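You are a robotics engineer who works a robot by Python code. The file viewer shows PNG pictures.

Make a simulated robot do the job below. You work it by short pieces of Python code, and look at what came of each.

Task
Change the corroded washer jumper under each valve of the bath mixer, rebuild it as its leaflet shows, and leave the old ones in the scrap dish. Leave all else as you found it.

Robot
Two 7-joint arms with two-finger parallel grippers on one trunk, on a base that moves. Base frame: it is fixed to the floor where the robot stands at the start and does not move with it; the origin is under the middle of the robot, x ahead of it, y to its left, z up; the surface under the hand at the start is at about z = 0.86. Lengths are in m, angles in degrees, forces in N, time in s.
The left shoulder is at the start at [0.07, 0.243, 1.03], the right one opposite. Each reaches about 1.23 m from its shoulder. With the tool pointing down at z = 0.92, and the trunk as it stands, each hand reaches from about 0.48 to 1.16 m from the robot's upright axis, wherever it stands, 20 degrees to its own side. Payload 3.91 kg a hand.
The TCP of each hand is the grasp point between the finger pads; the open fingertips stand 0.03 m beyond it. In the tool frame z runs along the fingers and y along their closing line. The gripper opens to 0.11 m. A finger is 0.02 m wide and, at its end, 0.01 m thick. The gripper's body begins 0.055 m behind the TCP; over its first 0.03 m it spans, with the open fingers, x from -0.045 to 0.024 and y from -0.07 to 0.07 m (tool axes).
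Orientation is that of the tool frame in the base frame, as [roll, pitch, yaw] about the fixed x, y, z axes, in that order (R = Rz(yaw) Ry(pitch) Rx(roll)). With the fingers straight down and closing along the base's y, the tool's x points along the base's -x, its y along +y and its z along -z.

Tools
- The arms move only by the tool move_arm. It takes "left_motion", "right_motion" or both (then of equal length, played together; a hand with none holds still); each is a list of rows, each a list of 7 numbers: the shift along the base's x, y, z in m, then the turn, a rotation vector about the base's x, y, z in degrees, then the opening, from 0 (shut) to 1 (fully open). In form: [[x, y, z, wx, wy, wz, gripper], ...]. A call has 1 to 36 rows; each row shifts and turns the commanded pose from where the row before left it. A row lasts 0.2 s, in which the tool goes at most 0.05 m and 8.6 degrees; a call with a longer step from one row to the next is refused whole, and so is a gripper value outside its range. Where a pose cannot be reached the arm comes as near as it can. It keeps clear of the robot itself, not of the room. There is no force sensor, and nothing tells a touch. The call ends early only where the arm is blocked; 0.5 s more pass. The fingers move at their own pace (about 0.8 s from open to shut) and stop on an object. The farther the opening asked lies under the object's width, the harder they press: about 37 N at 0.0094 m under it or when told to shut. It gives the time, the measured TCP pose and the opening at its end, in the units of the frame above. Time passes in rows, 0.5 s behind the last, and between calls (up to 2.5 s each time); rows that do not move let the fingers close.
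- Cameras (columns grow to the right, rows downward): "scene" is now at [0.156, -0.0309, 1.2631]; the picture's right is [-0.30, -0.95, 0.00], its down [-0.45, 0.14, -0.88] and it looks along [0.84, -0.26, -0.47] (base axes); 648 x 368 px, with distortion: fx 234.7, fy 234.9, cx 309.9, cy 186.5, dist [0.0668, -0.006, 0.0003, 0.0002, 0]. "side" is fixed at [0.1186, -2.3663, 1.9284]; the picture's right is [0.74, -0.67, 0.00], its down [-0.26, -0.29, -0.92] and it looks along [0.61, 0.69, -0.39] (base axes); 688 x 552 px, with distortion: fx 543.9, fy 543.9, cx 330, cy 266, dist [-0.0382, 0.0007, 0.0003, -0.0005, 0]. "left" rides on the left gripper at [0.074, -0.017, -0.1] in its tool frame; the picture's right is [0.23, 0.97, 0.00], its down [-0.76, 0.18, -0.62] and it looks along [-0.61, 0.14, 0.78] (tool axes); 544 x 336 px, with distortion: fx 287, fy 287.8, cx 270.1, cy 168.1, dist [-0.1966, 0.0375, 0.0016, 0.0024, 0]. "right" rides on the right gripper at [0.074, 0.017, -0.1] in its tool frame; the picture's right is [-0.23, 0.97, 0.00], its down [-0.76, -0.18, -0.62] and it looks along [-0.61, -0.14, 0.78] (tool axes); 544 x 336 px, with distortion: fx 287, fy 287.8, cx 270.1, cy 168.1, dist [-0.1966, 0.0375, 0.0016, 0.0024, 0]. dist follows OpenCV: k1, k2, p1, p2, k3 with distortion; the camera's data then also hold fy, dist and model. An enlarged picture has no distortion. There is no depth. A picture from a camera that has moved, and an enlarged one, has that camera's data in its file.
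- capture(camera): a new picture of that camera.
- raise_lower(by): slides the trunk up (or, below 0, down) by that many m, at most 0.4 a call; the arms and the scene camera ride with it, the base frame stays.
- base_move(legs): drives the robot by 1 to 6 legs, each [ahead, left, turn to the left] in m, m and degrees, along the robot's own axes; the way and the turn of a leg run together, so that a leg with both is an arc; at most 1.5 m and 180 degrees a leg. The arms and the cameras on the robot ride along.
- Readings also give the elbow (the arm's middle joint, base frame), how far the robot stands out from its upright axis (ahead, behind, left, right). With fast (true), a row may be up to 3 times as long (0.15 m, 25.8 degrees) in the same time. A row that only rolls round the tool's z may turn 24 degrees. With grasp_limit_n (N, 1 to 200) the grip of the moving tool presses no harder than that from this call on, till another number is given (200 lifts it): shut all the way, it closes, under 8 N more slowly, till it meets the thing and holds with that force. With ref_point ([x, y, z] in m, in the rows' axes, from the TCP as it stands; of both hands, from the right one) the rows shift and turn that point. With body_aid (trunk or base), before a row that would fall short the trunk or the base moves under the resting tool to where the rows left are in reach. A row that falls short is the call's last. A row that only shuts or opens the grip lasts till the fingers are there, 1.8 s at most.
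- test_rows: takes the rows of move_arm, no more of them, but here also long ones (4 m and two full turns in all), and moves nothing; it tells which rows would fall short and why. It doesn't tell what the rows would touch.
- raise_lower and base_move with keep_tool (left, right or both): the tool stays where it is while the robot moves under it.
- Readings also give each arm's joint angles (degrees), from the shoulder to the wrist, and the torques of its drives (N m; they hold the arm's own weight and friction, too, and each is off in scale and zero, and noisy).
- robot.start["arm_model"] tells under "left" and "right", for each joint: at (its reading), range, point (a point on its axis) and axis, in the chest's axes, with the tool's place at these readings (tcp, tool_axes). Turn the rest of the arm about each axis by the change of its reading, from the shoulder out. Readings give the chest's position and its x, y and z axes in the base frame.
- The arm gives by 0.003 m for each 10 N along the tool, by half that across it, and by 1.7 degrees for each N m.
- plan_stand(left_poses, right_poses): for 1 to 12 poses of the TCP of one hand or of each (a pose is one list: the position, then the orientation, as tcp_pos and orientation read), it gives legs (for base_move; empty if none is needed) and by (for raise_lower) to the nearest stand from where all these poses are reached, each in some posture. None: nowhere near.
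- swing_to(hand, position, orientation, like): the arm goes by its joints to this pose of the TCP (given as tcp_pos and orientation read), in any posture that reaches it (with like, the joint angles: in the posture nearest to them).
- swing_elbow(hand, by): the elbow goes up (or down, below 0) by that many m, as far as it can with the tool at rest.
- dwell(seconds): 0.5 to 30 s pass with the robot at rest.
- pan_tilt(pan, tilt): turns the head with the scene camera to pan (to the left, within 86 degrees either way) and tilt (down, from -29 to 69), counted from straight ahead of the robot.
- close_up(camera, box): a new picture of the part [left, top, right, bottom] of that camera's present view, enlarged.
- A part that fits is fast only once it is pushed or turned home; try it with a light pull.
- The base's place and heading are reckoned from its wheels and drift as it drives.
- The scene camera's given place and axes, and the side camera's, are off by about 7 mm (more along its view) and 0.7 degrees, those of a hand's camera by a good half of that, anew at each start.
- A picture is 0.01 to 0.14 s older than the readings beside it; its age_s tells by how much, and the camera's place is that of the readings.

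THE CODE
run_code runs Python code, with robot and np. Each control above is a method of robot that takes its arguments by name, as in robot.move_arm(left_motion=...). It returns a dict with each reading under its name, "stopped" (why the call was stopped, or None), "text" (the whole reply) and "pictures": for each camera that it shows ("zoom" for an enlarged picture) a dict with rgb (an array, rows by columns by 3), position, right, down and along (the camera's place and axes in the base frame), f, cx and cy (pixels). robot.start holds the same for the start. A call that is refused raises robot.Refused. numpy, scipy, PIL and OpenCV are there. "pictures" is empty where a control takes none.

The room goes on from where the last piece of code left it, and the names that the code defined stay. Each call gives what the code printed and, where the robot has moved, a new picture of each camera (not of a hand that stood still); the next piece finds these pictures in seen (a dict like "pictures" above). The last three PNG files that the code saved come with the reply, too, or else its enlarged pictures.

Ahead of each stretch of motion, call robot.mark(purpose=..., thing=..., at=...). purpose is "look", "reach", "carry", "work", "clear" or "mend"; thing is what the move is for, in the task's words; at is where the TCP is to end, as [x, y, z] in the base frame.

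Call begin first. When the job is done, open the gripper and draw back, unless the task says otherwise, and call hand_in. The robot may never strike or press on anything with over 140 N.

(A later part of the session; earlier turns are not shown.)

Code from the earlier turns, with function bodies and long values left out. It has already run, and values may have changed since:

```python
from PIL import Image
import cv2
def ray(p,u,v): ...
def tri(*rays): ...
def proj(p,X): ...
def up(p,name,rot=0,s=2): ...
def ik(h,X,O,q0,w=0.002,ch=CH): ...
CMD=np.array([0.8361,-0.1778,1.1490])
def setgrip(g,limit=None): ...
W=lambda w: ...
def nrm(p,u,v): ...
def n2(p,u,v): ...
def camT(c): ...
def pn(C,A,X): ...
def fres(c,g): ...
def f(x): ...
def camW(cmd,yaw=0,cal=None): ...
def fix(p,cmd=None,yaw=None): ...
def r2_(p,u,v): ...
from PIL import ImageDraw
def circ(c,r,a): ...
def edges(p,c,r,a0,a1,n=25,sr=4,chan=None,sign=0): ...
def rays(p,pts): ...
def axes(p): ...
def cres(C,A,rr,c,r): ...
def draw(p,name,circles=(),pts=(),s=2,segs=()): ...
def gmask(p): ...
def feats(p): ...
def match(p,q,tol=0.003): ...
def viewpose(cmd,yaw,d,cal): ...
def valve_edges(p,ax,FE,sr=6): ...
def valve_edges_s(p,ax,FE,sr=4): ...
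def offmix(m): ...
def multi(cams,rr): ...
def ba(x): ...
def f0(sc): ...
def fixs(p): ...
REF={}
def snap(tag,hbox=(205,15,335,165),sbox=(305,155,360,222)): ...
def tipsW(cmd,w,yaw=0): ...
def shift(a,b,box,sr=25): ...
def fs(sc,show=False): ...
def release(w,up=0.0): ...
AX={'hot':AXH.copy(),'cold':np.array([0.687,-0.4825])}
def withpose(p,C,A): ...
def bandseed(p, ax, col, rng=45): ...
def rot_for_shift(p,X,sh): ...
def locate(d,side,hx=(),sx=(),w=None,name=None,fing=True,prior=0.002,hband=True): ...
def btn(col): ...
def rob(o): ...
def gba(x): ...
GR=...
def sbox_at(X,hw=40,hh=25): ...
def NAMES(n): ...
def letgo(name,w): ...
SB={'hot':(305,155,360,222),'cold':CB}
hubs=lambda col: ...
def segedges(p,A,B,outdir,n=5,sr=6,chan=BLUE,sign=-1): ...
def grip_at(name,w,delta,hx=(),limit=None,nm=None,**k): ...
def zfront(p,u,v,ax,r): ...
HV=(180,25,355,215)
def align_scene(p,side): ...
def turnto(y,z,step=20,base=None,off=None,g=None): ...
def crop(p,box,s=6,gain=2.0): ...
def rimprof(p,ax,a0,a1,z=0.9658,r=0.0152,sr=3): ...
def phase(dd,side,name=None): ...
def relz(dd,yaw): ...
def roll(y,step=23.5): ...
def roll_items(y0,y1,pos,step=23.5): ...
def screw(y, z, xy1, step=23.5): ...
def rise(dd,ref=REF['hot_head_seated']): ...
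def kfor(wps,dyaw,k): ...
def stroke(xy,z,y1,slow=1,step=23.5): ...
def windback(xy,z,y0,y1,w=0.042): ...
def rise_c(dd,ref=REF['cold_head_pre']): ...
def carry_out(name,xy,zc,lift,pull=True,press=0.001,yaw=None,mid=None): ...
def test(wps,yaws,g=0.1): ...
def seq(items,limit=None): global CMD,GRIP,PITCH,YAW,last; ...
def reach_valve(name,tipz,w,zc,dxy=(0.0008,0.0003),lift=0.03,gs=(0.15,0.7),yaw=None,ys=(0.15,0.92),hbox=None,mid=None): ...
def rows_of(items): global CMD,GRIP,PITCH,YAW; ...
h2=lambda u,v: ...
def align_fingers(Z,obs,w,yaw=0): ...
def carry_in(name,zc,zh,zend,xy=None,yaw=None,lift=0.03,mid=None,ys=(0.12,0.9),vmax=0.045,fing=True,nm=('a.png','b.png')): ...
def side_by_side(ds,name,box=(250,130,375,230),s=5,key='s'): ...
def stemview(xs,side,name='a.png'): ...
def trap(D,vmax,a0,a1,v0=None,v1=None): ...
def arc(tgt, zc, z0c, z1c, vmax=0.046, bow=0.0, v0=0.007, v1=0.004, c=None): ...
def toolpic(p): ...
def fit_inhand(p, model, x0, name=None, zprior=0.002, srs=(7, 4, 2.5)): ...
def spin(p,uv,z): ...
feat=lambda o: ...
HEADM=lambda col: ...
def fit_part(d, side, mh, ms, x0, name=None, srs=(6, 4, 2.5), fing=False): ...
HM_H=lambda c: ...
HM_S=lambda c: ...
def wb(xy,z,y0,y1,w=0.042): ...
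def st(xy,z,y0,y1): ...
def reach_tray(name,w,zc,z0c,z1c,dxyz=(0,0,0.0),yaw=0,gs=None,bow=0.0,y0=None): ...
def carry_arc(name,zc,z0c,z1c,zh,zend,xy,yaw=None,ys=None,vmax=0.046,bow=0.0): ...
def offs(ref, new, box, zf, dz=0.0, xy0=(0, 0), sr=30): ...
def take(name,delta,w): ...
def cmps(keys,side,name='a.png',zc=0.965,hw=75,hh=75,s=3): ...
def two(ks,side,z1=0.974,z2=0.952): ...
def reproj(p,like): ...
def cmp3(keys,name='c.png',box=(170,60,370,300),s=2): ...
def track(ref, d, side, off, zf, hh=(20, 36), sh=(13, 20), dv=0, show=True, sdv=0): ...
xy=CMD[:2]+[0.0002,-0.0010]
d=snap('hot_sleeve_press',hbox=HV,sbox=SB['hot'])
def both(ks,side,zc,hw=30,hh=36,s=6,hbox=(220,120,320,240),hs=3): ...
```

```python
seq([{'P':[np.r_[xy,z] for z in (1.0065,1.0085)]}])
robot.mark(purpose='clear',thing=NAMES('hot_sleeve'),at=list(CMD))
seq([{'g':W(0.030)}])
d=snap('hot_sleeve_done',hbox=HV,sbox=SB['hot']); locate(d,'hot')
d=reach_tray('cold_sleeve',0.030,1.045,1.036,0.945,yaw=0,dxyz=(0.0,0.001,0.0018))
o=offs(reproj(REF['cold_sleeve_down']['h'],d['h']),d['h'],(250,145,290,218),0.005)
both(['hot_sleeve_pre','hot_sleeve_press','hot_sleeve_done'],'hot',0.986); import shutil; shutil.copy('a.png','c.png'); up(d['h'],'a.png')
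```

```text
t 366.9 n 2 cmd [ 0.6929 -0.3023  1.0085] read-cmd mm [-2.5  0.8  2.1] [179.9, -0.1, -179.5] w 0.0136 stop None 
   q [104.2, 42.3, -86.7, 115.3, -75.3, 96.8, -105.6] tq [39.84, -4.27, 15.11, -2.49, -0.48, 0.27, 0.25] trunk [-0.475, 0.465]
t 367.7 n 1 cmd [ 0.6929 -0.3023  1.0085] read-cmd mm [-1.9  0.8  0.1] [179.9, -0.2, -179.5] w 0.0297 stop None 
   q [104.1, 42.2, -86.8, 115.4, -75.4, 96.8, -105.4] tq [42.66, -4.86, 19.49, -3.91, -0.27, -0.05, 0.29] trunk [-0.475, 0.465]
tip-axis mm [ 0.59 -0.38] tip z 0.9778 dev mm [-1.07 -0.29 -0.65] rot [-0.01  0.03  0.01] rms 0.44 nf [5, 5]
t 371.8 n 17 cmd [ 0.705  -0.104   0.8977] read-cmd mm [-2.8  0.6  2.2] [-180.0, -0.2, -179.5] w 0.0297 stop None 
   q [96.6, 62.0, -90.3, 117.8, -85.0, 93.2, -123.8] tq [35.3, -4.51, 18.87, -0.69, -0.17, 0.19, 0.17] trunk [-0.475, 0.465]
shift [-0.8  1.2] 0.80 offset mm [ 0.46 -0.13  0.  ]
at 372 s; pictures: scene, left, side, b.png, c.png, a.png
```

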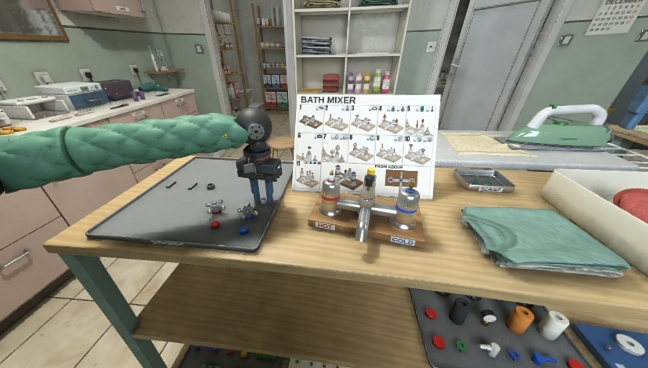

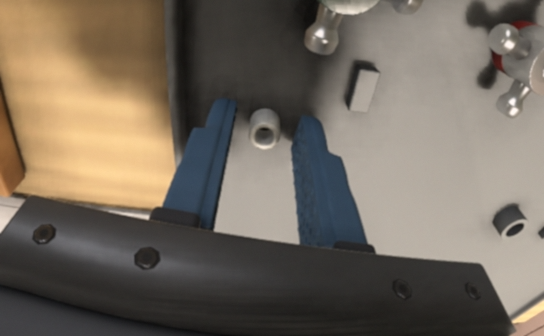

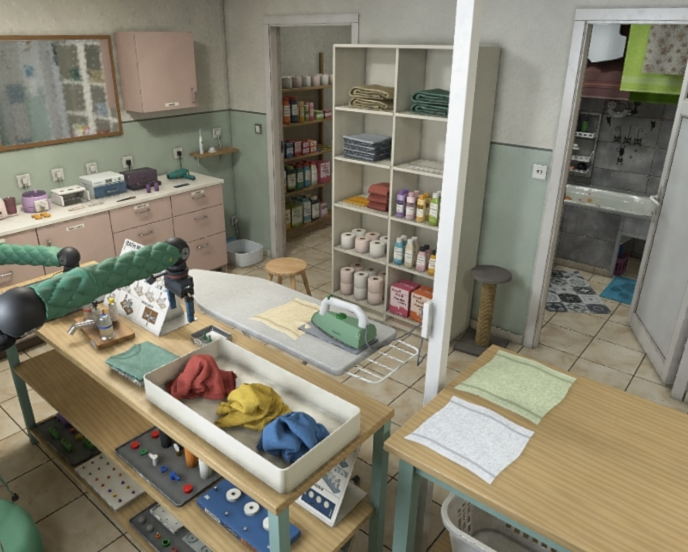

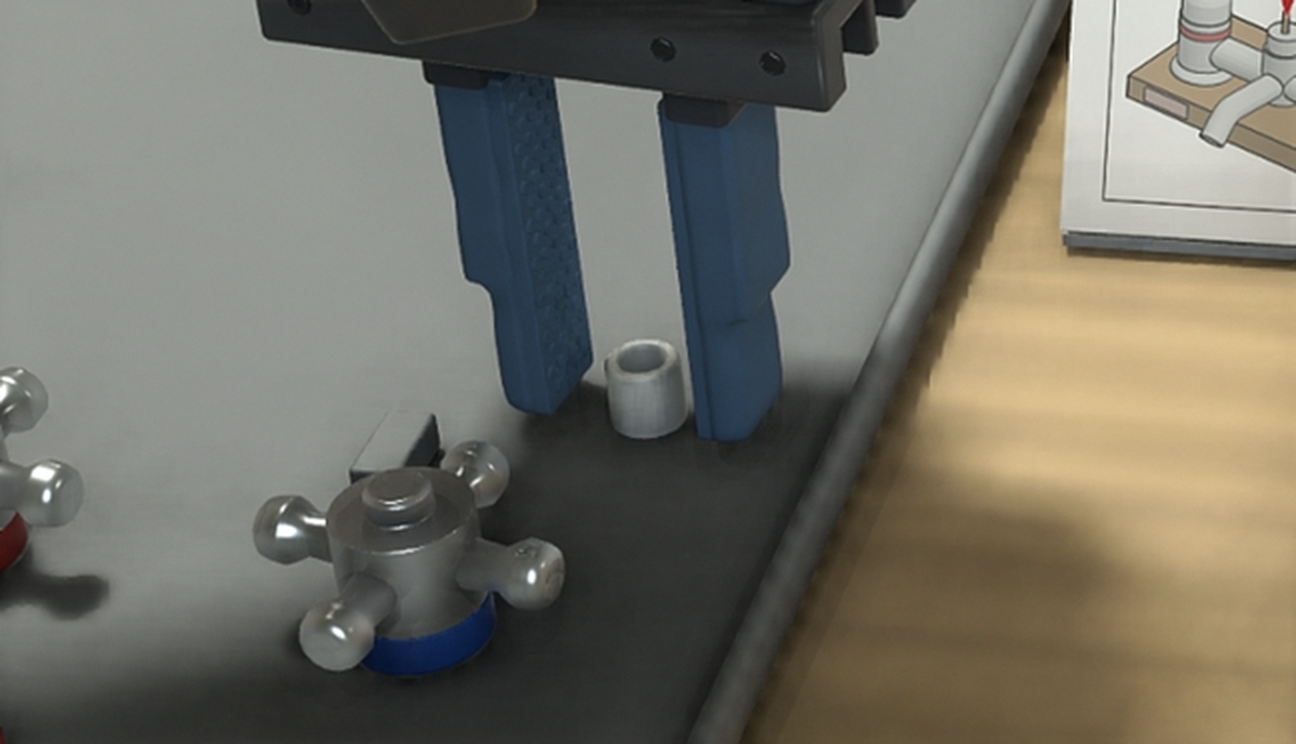

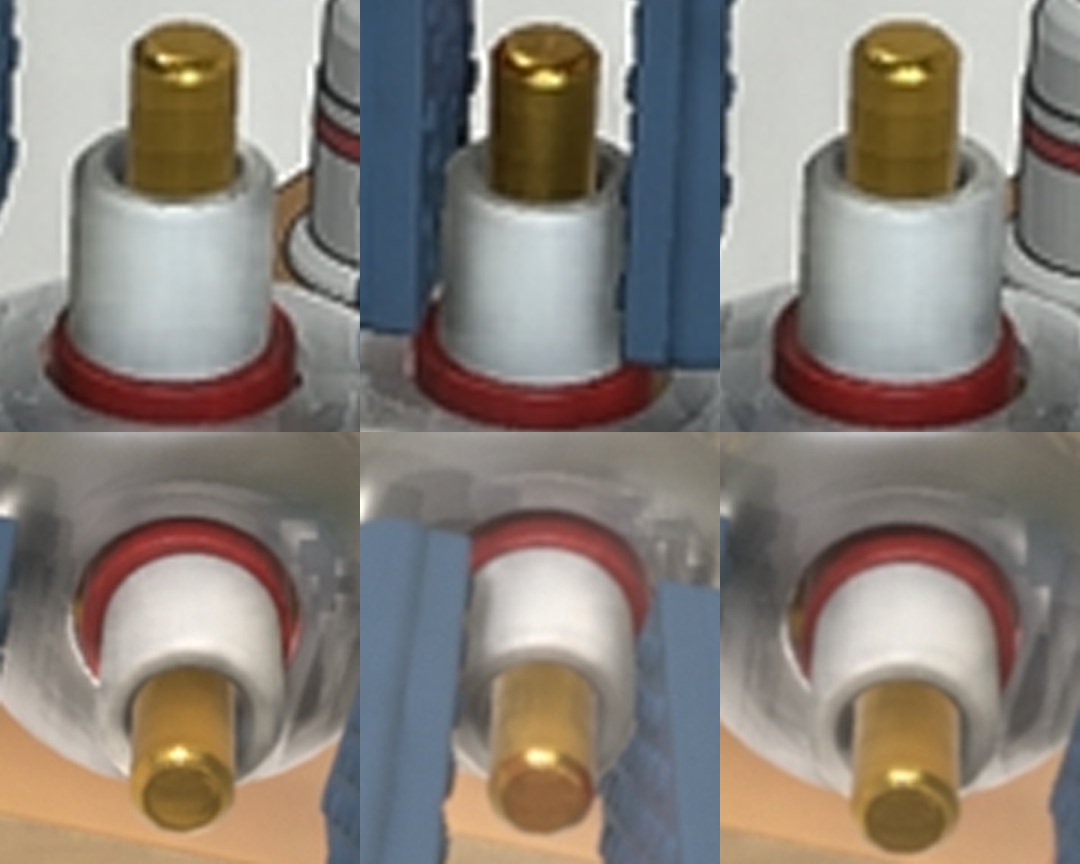

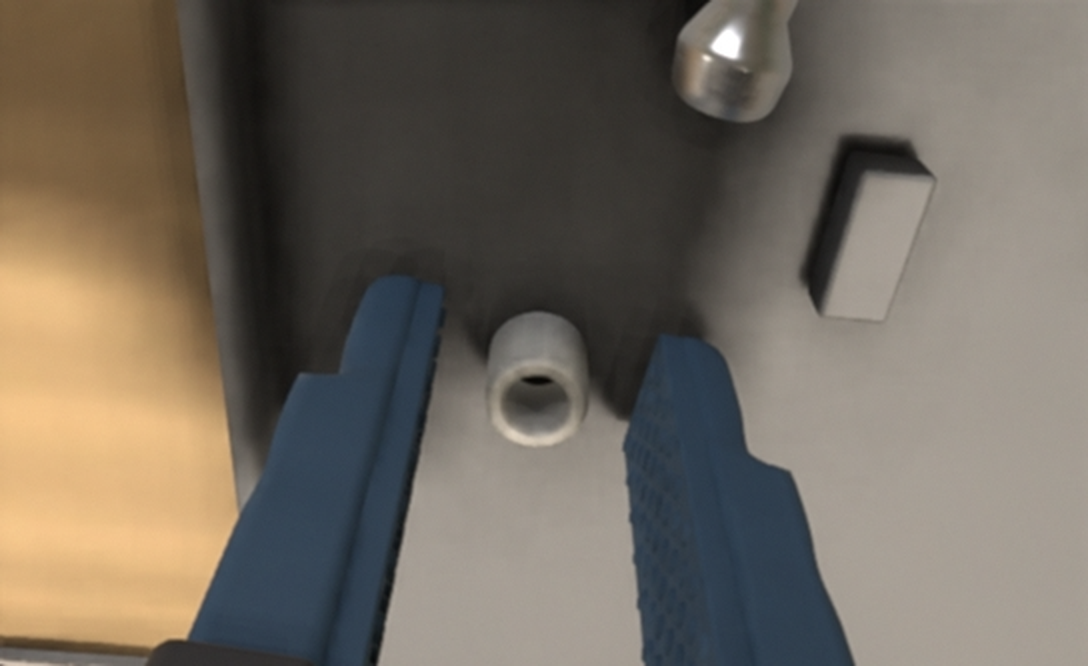

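```python
d=take('cold_sleeve',np.zeros(3),0.02)
o=offs(reproj(REF['hot_sleeve_down']['h'],d['h']),d['h'],(250,145,290,218),0.005)
assert abs(last['left_grip_width']-0.0135)<0.0008
d=carry_arc('cold_sleeve',1.065,0.935,1.045,1.038,1.007,(0.6885,-0.4818))
locate(d,'cold',name=('a.png','b.png'))
X=track(REF['hot_sleeve_hover'],d,'cold',np.array([0.0011,0.0002,0.0048]),0.007,hh=(19,34),sh=(11,19))
```

```text
t 372.6 n 1 cmd [ 0.705  -0.104   0.8977] read-cmd mm [-2.7  0.2  1.8] [180.0, -0.1, -179.5] w 0.0137 stop None 
   q [96.6, 61.9, -90.3, 117.8, -85.0, 93.2, -123.7] tq [34.86, -6.51, 19.07, -1.07, -0.39, 0.37, -0.18] trunk [-0.475, 0.465]
shift [0.  0.2] 0.95 offset mm [0.08 0.02 0.  ]
[[0.694, -0.364, 1.065], [0.692, -0.399, 1.065], [0.691, -0.429, 1.065], [0.69, -0.452, 1.065], [0.689, -0.468, 1.065], [0.689, -0.478, 1.059], [0.688, -0.482, 1.048], [0.688, -0.482, 1.041], [0.688, -0.482, 1.038]]
t 377.5 n 19 cmd [ 0.6885 -0.4818  1.038 ] read-cmd mm [-1.2  0.4 -0.1] [179.9, -0.1, -179.5] w 0.0137 stop None 
   q [106.4, 23.5, -86.3, 106.4, -73.0, 95.2, -95.6] tq [46.82, -0.19, 19.4, -4.56, 0.16, 0.18, 0.11] trunk [-0.475, 0.465]
tip-axis mm [ 0.   -0.26] tip z 1.0073 dev mm [ 1.72 -0.76 -0.75] rot [-0.01 -0.05  0.01] rms 0.48 nf [5, 5]
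H [-0.73  3.89] 0.97; S [5.28 0.23] 0.96; 
part-axis mm [-0.43 -1.42] bottom 1.0027 tips over bottom mm [0.43 1.16 4.54] miss 1.07
at 378 s; pictures: scene, left, side, a.png, b.png, c.png
```

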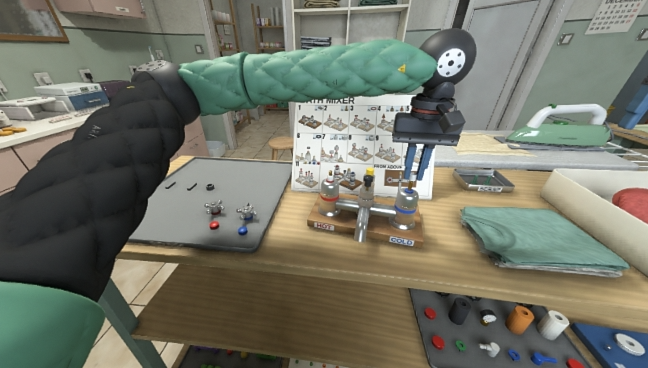

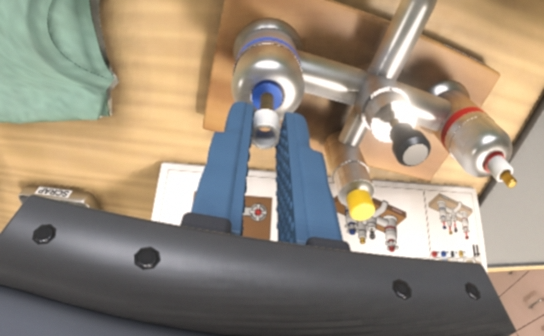

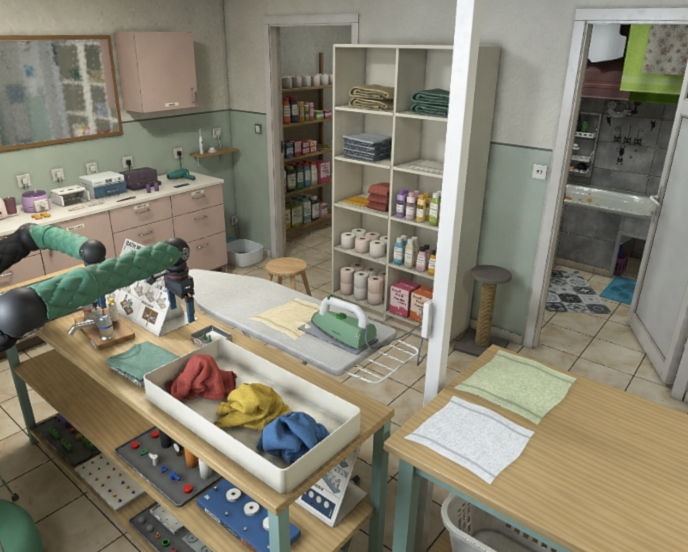

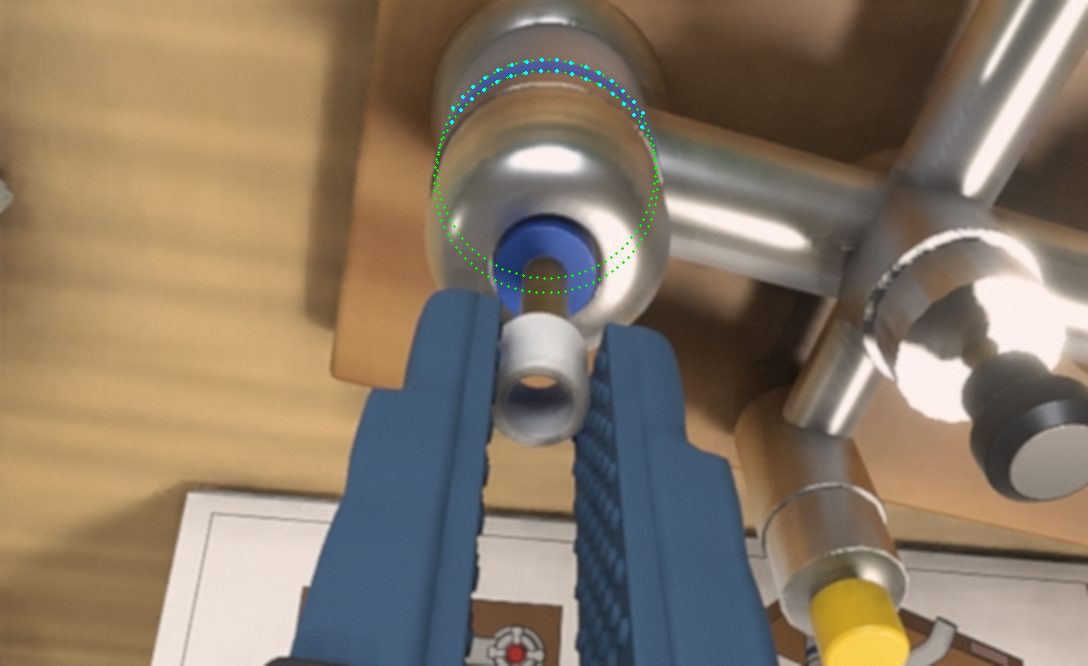

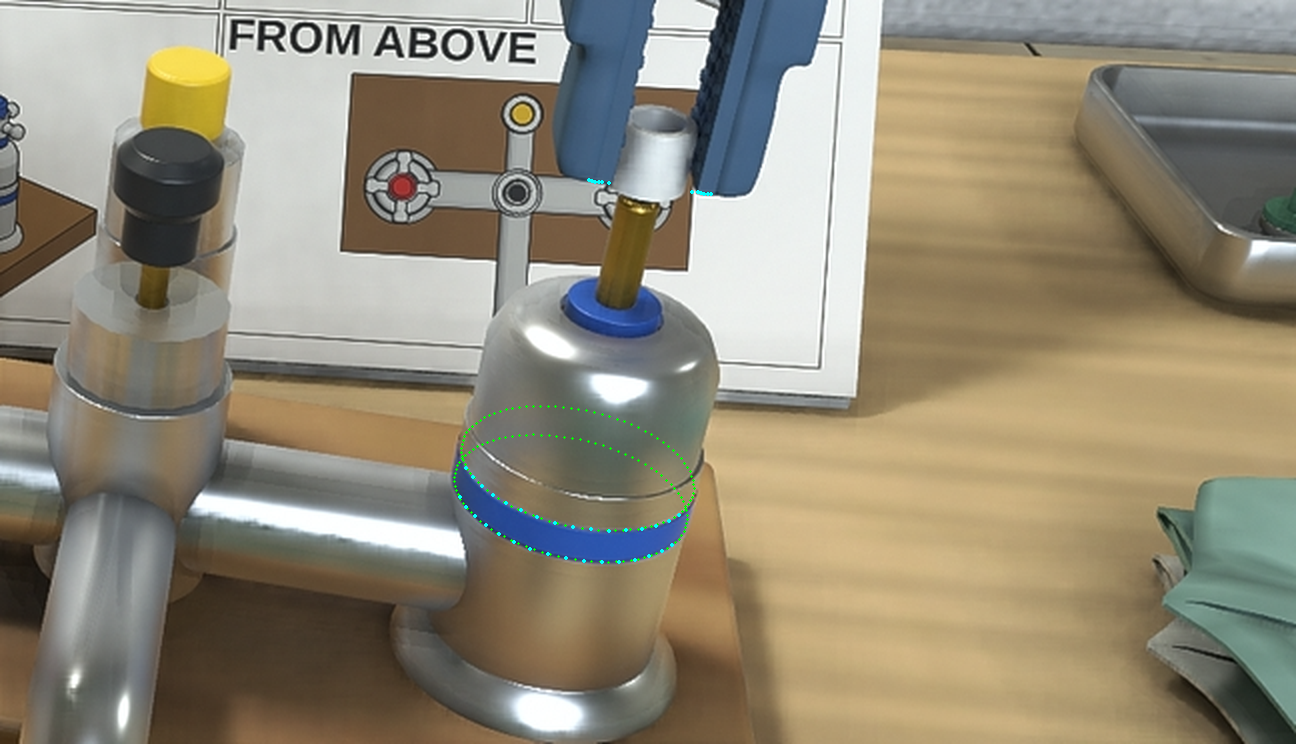

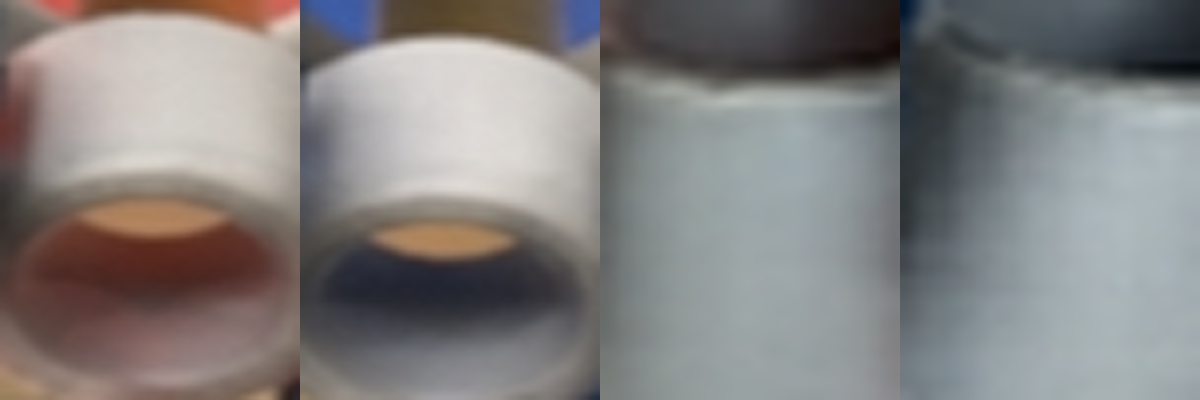

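```python
def over(p,circs,box,s,name=None):
    im=Image.fromarray(crop(p,box,s,1.0)); dr=ImageDraw.Draw(im)
    for c,r in circs:
        for q in proj(p,circ(c,r,np.arange(0,360,12))):
            x,y=(q-box[:2]+.5)*s; dr.ellipse([x-1.2,y-1.2,x+1.2,y+1.2],fill=(0,255,0))
    if name: im.save(name)
    return np.array(im)
ax=AX['cold']; cs=[((*ax,0.9755),0.0089),((*ax,0.9755),0.0039),((*ax,0.999),0.0039),((*ax,1.003),0.00685),((*ax,1.017),0.00685)]
over(d['S'],cs,(270,40,370,175),7,'a.png'); over(d['H'],cs,(220,95,320,230),7,'b.png')
dh=REF['hot_sleeve_hover']; ax=AX['hot']; cs=[((*ax,0.9755),0.0089),((*ax,0.9755),0.0039),((*ax,0.999),0.0039),((*ax,1.0037),0.00685),((*ax,1.0177),0.00685)]
Image.fromarray(np.hstack([over(dh['S'],cs,(265,25,365,160),7),over(dh['H'],cs,(220,95,320,230),7)])).save('c.png')
```

```text
at 378 s; pictures: a.png, b.png, c.png
```

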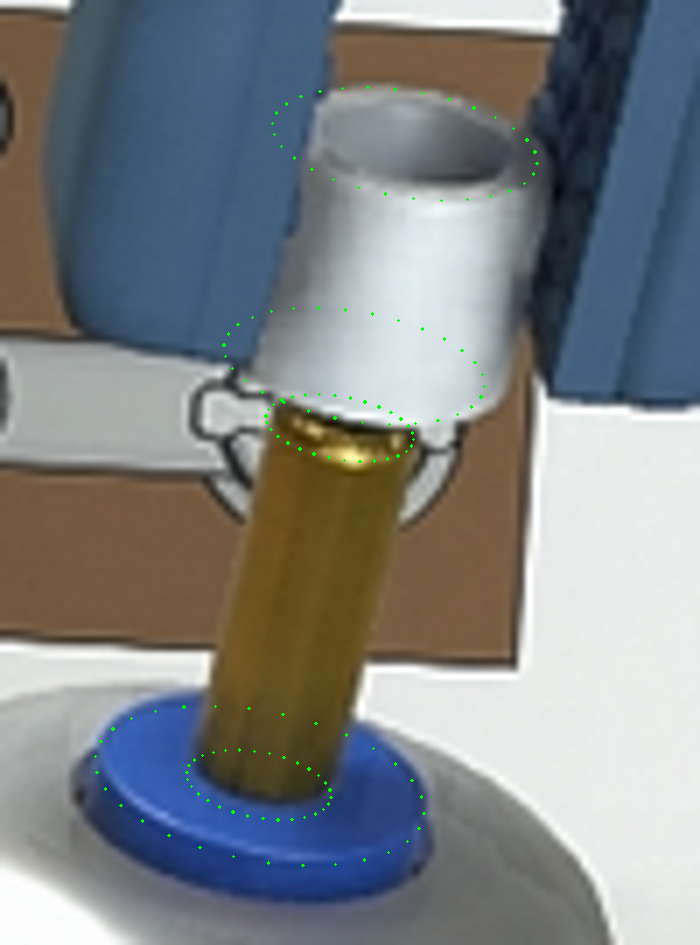

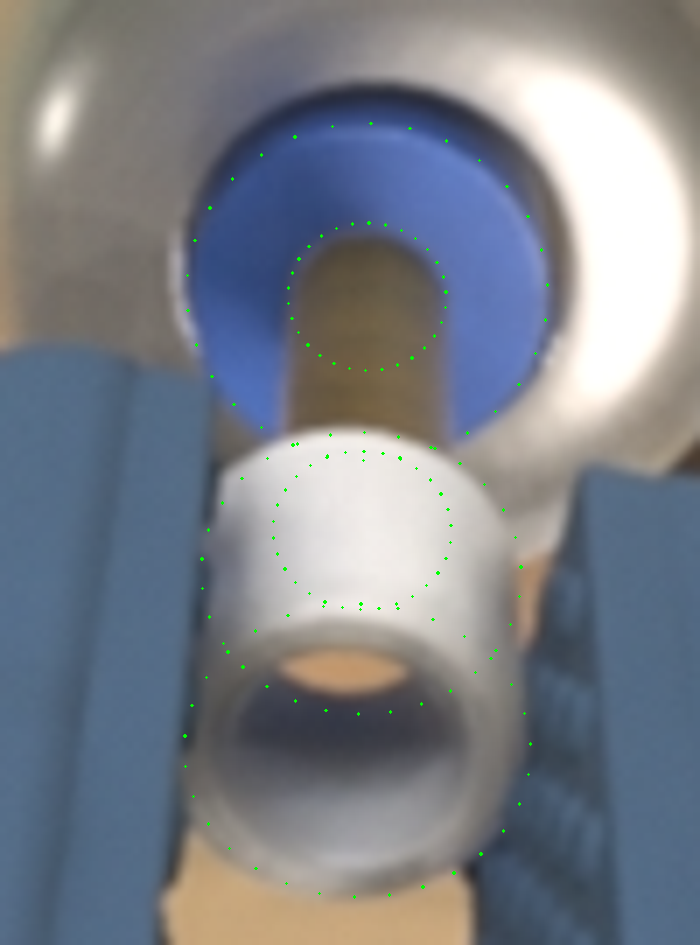

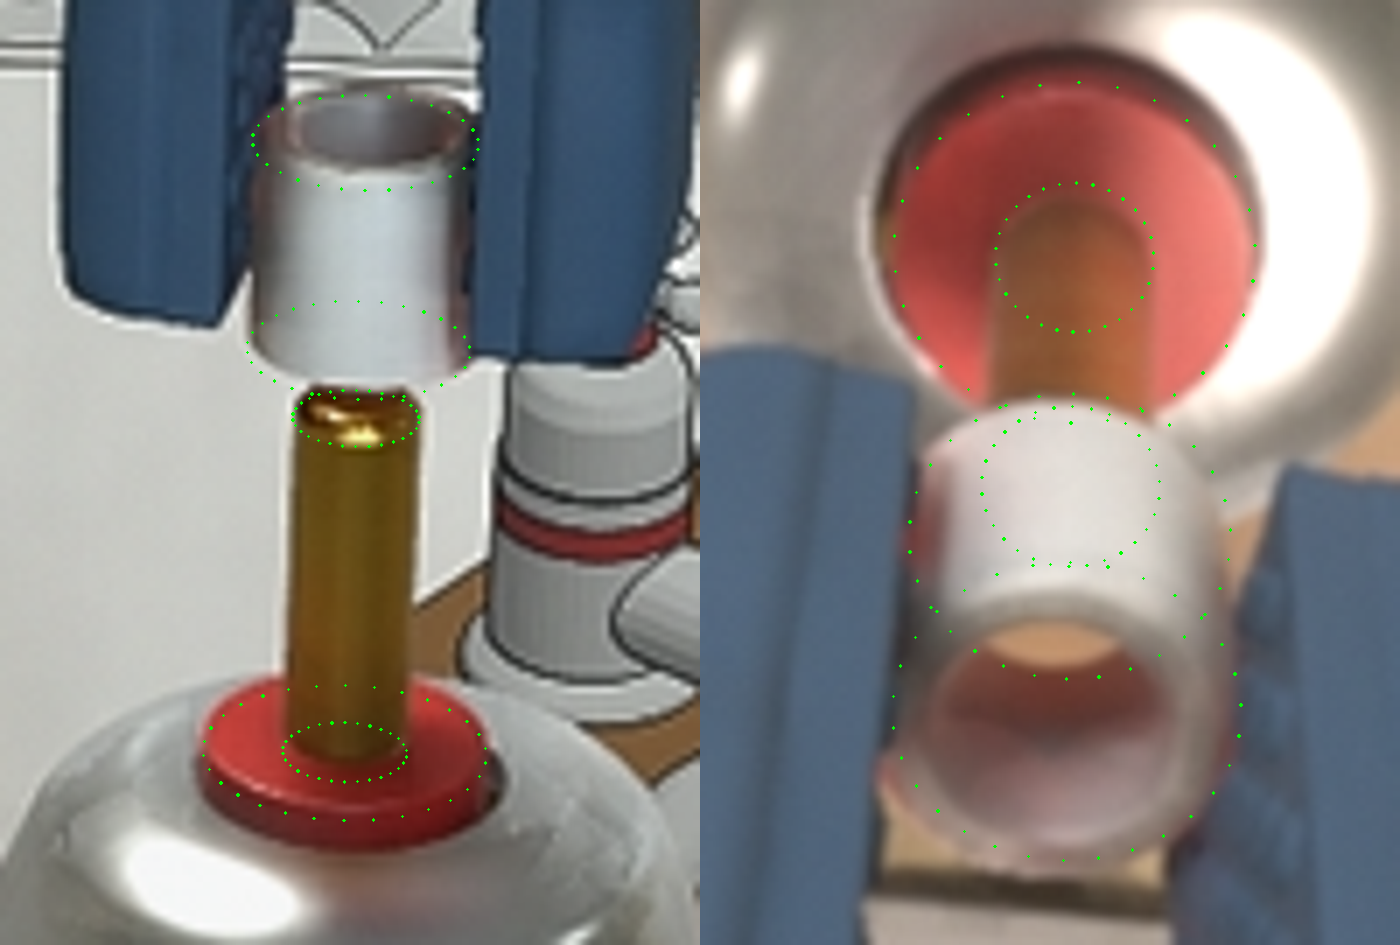

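```python
xy=CMD[:2]+[0.0,0.0001]
seq([{'P':[np.r_[xy,z] for z in (1.0355,1.0325,1.029)]}])
d=snap('cold_sleeve_h2',hbox=HV,sbox=SB['cold']); tp=locate(d,'cold',name=('b.png','c.png'))
if d['dev'][2]<0.0018:
    xy=xy-0.8*(tp[:2]-AX['cold']-[0.0,0.0001])
    seq([{'P':[np.r_[xy,z] for z in (1.024,1.017,1.012,1.0085,1.0055)]}])
    d=snap('cold_sleeve_press',hbox=HV,sbox=SB['cold']); locate(d,'cold',prior=0.005)
    both(['cold_sleeve_pre','cold_sleeve_seated','cold_sleeve_press'],'cold',0.986)
```

```text
t 378.4 n 3 cmd [ 0.6885 -0.4817  1.029 ] read-cmd mm [-1.  -0.3  0.1] [179.9, -0.1, -179.5] w 0.0137 stop None 
   q [105.9, 23.5, -86.6, 106.7, -73.5, 94.9, -95.4] tq [45.62, -0.46, 18.66, -4.51, -0.46, 0.12, 0.01] trunk [-0.475, 0.465]
tip-axis mm [-0.34 -0.07] tip z 0.9995 dev mm [ 1.38 -0.67  0.49] rot [ 0.   -0.02  0.  ] rms 0.42 nf [5, 5]
t 379.6 n 5 cmd [ 0.6888 -0.4816  1.0055] read-cmd mm [-2.  -0.7  5.4] [179.9, 0.0, -179.5] w 0.0137 stop None 
   q [104.6, 23.7, -87.3, 107.4, -74.9, 94.0, -95.2] tq [38.22, -3.29, 11.67, -4.26, -0.97, -0.15, 0.06] trunk [-0.475, 0.465]
tip-axis mm [1.06 0.38] tip z 0.9766 dev mm [ 2.51 -0.35  1.14] rot [-0.    0.04 -0.  ] rms 0.49 nf [0, 1]
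at 380 s; pictures: scene, left, side, b.png, c.png, a.png
```

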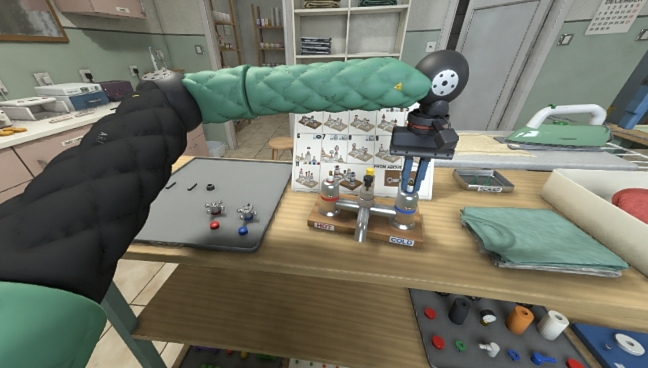

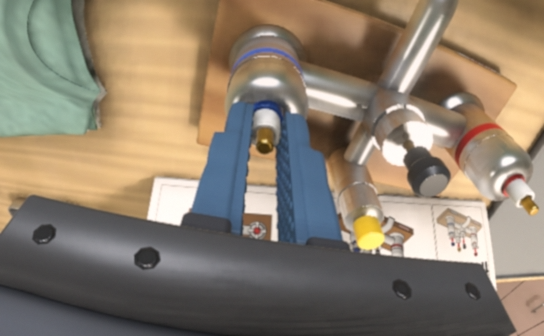

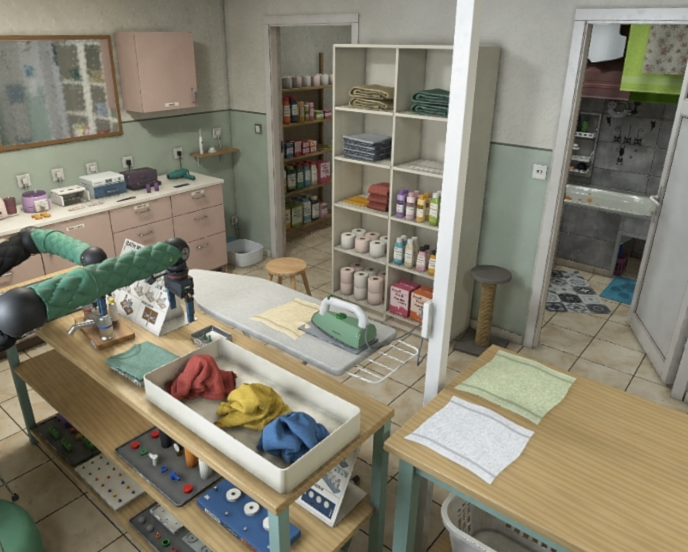

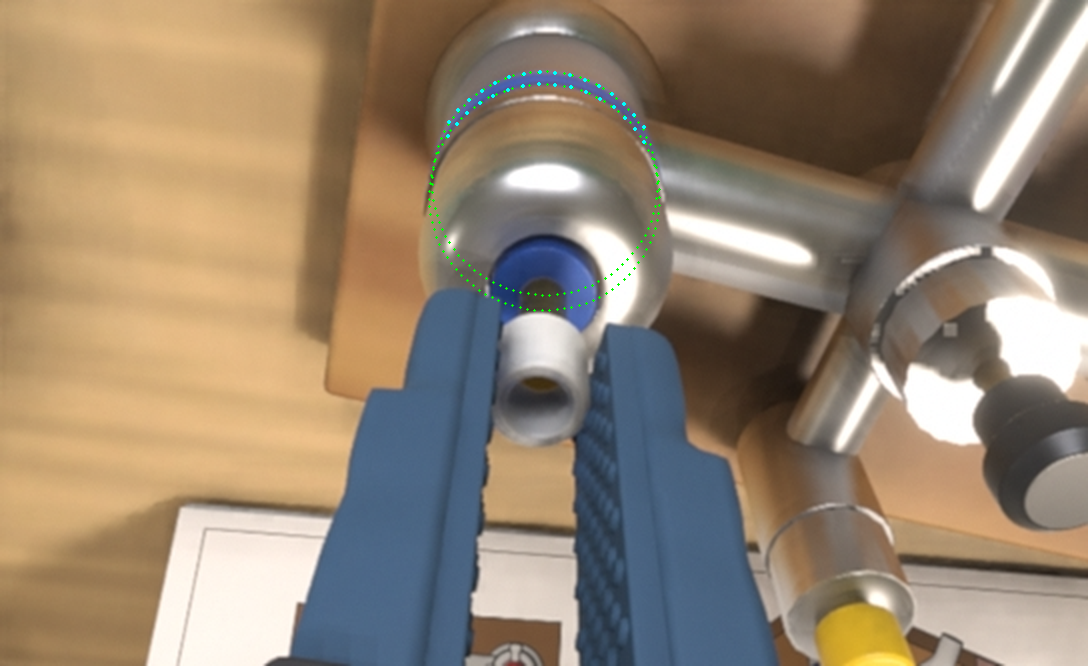

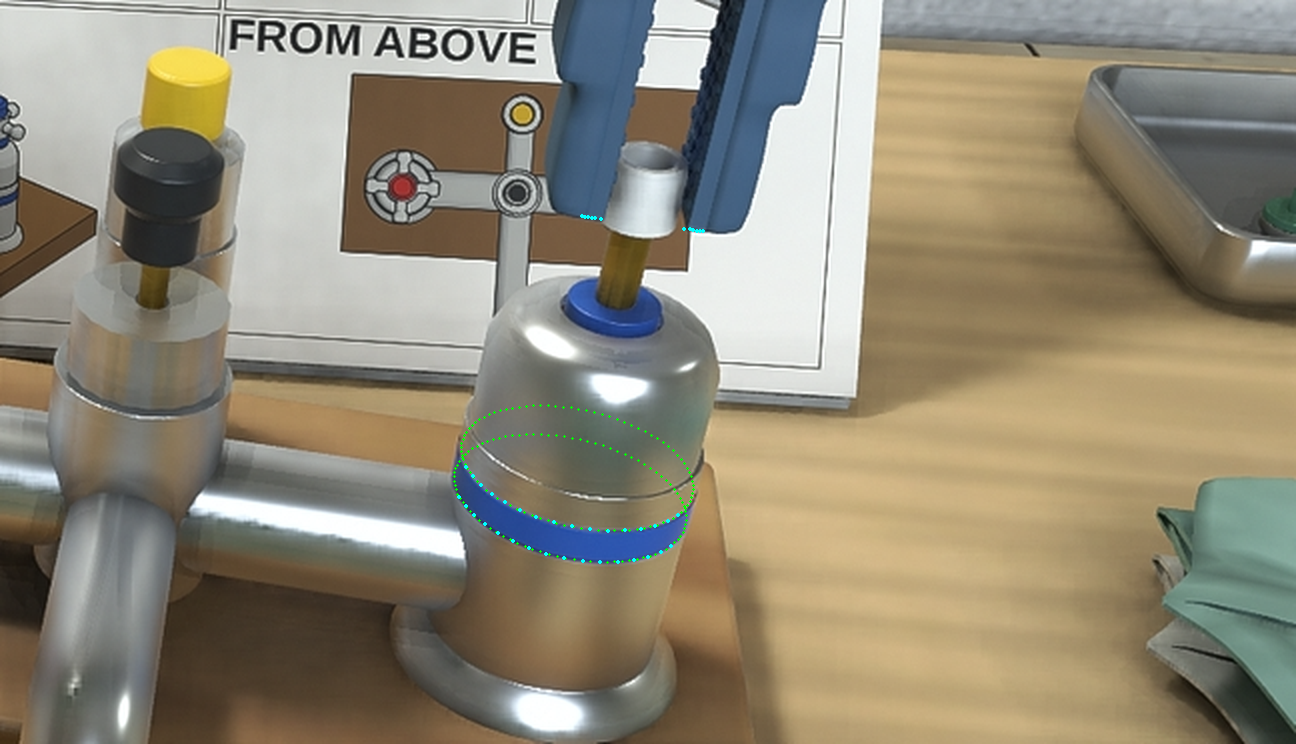

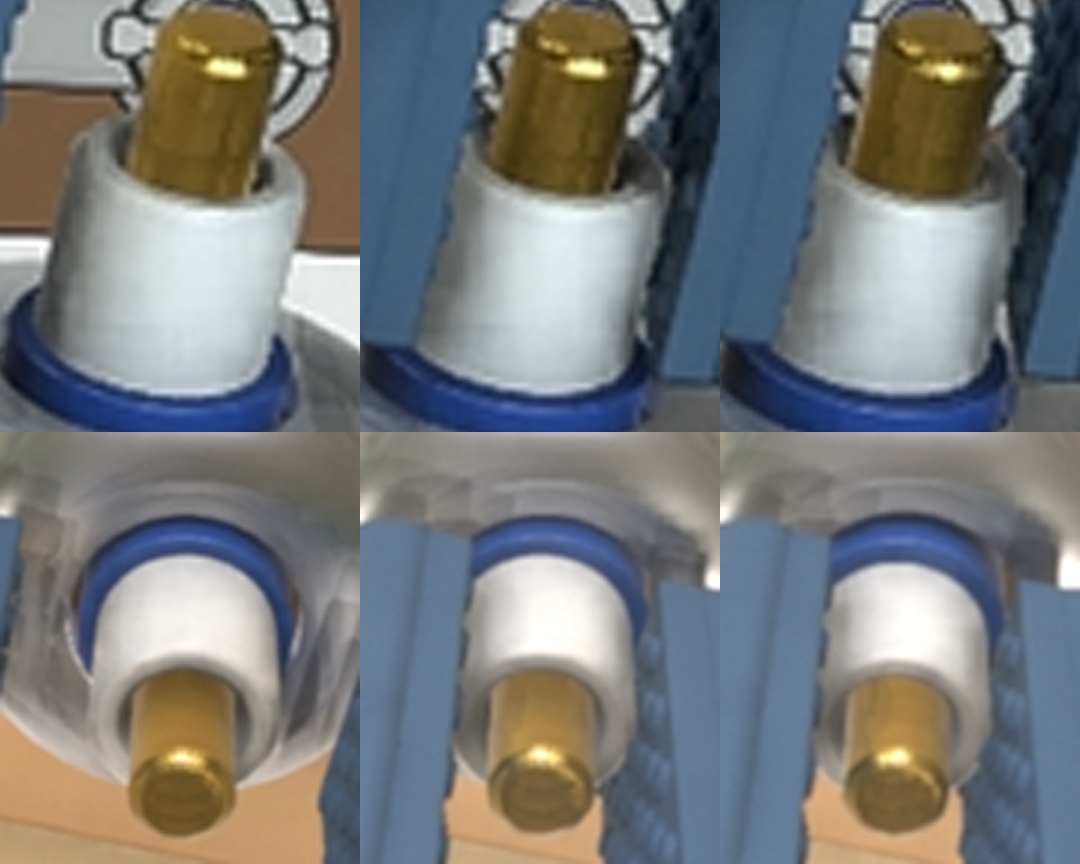

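```python
robot.mark(purpose='work',thing=NAMES('cold_sleeve'),at=[*xy,1.0035])
seq([{'P':[np.r_[xy,z] for z in (1.0035,1.0035,1.007,1.009)]}])
robot.mark(purpose='clear',thing=NAMES('cold_sleeve'),at=list(CMD))
seq([{'g':W(0.030)}])
d=snap('cold_sleeve_done',hbox=HV,sbox=SB['cold']); locate(d,'cold')
both(['cold_sleeve_pre','cold_sleeve_press','cold_sleeve_done'],'cold',0.986); shutil.copy('a.png','c.png')
d=reach_tray('hot_handle',0.074,1.056,1.036,0.945,yaw=0,dxyz=(0.0005,0.0026,0.001))
print([(k,REF[k]['h']['f'],REF[k].get('tip')) for k in REF if 'handle' in k], GR['hot_handle'],GR['cold_handle'])
```

```text
t 380.7 n 4 cmd [ 0.6888 -0.4816  1.009 ] read-cmd mm [-1.8 -0.7  1.9] [179.9, -0.2, -179.5] w 0.0137 stop None 
   q [104.6, 23.7, -87.2, 107.3, -74.8, 94.1, -95.2] tq [42.77, -1.39, 16.01, -4.95, -1.01, -0.14, 0.16] trunk [-0.475, 0.465]
t 381.7 n 1 cmd [ 0.6888 -0.4816  1.009 ] read-cmd mm [-1.1  0.5  1.4] [179.7, 0.2, -179.5] w 0.0296 stop None 
   q [104.7, 23.7, -87.3, 107.7, -75.2, 94.1, -95.0] tq [44.98, -1.6, 18.99, -4.6, -0.53, 0.26, 0.13] trunk [-0.475, 0.465]
tip-axis mm [0.37 0.79] tip z 0.9789 dev mm [ 1.82  0.06 -0.06] rot [ 0.01 -0.05  0.01] rms 0.42 nf [5, 5]
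t 387.5 n 23 cmd [0.6325 0.0026 0.9011] read-cmd mm [-0.6  0.5 -0.3] [179.8, 0.0, -179.3] w 0.0736 stop None 
   q [95.6, 76.2, -88.3, 123.9, -85.4, 95.2, -131.6] tq [27.28, -4.26, 16.91, -0.42, -0.62, 0.22, 0.1] trunk [-0.475, 0.465]
[('hot_handle_pre', 589.4, array([ 0.6923, -0.3035,  0.9847])), ('hot_handle_seated', 524.2, array([ 0.6912, -0.3021,  0.9853])), ('hot_handle_off', 524.2, array([ 0.6914, -0.3004,  1.0151])), ('hot_handle_down', 702.0, None), ('hot_handle_left', 702.0, None), ('cold_handle_pre', 589.4, array([ 0.6921, -0.4815,  0.9864])), ('cold_handle_seated', 524.2, array([ 0.6905, -0.4821,  0.986 ])), ('cold_handle_down', 702.0, None), ('cold_handle_left', 702.0, None), ('hot_handle_re', 470.9, None)] {'off': array([-0.    ,  0.0001,  0.0081])} {'off': array([0.0003, 0.0002, 0.0088])}
at 388 s; pictures: scene, left, side, c.png, a.png, b.png
```

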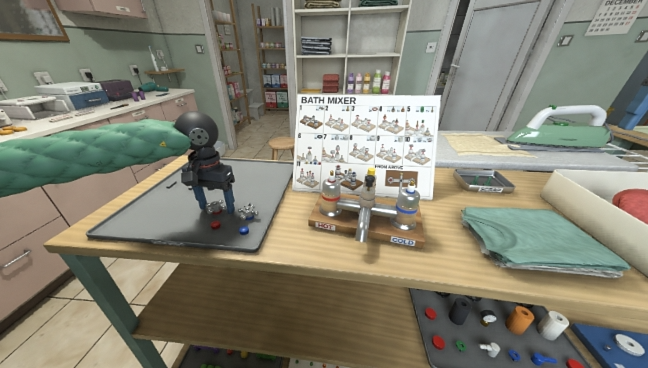

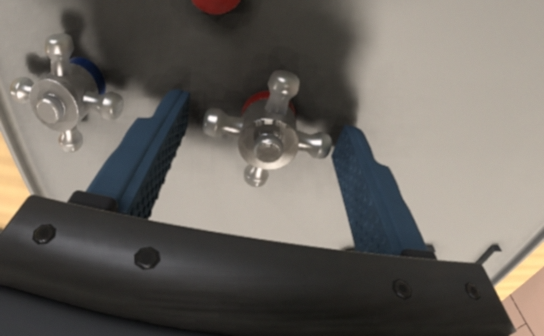

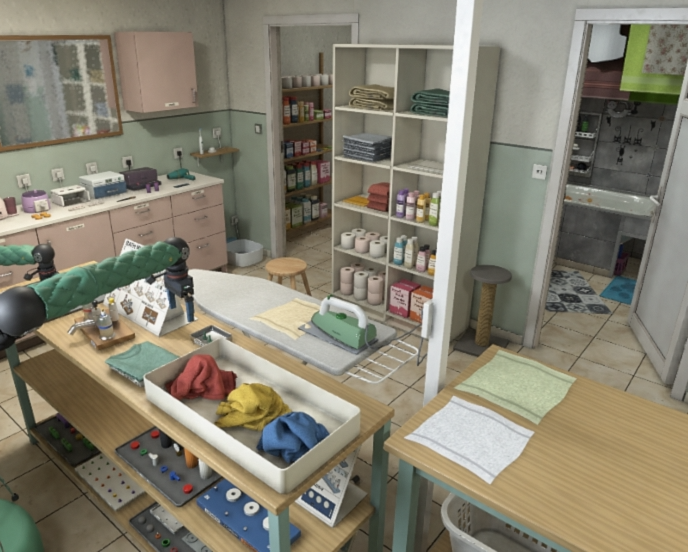

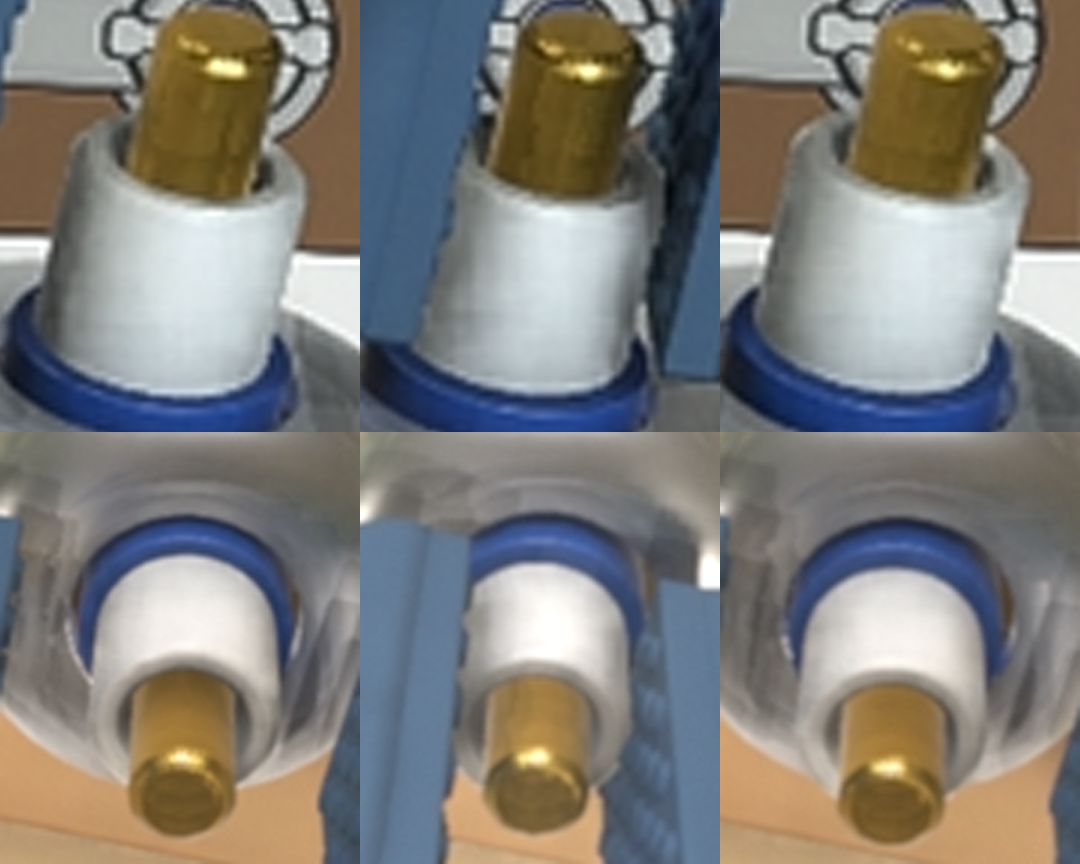

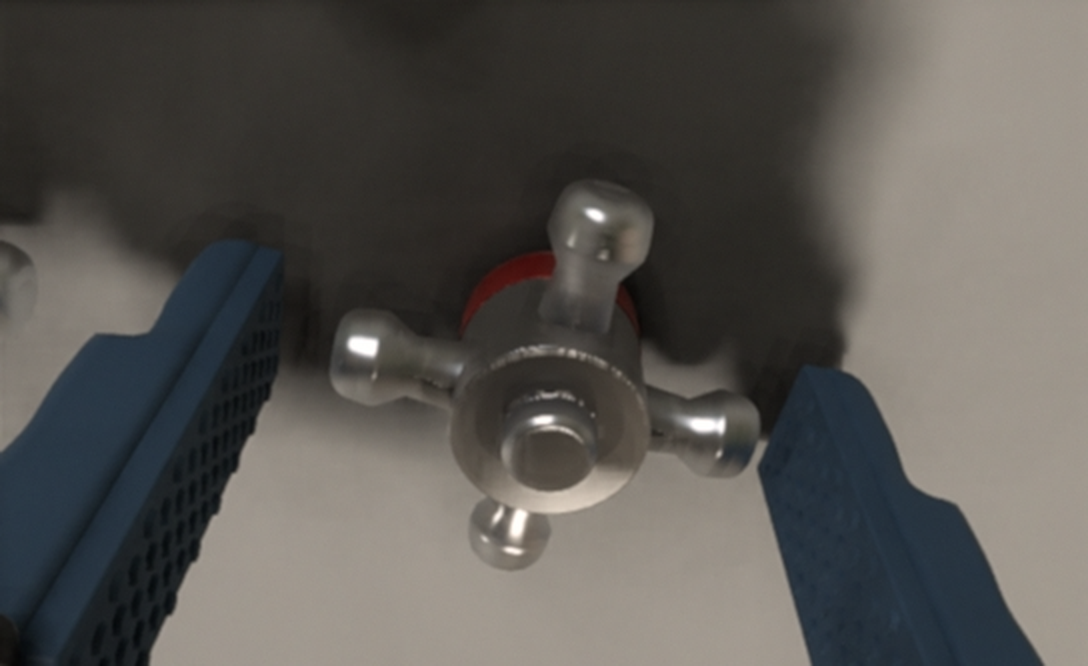

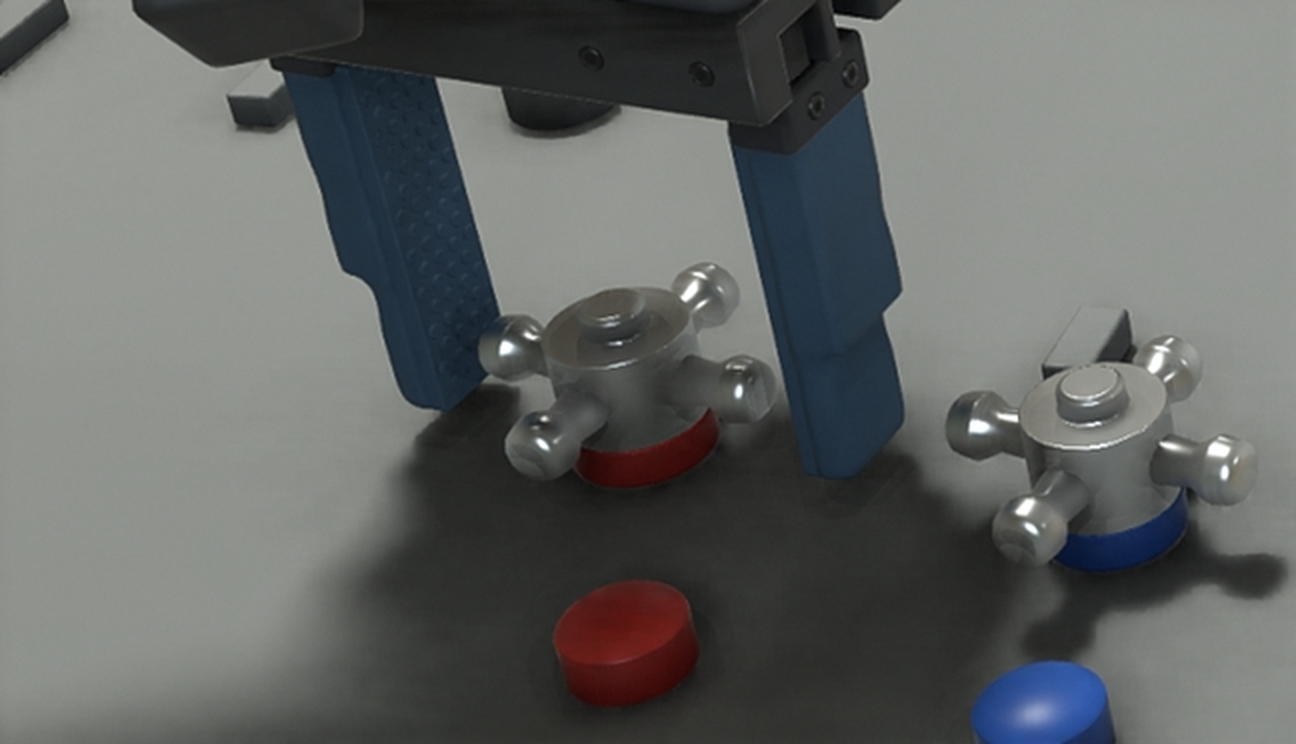

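```python
cmp3(['hot_handle_seated','hot_handle_down','hot_handle_re'],box=(150,70,400,300),s=2)
for k in ('hot_handle_seated','hot_handle_down'):
    offs(reproj(REF[k]['h'],d['h']),d['h'],(222,120,320,232),0.012)
```

```text
shift [ 5.6 -4.4] 0.47 offset mm [-1.74  1.16 -0.  ]
shift [ 6.5 -5.1] 0.91 offset mm [-2.    1.34 -0.  ]
at 388 s; pictures: c.png
```

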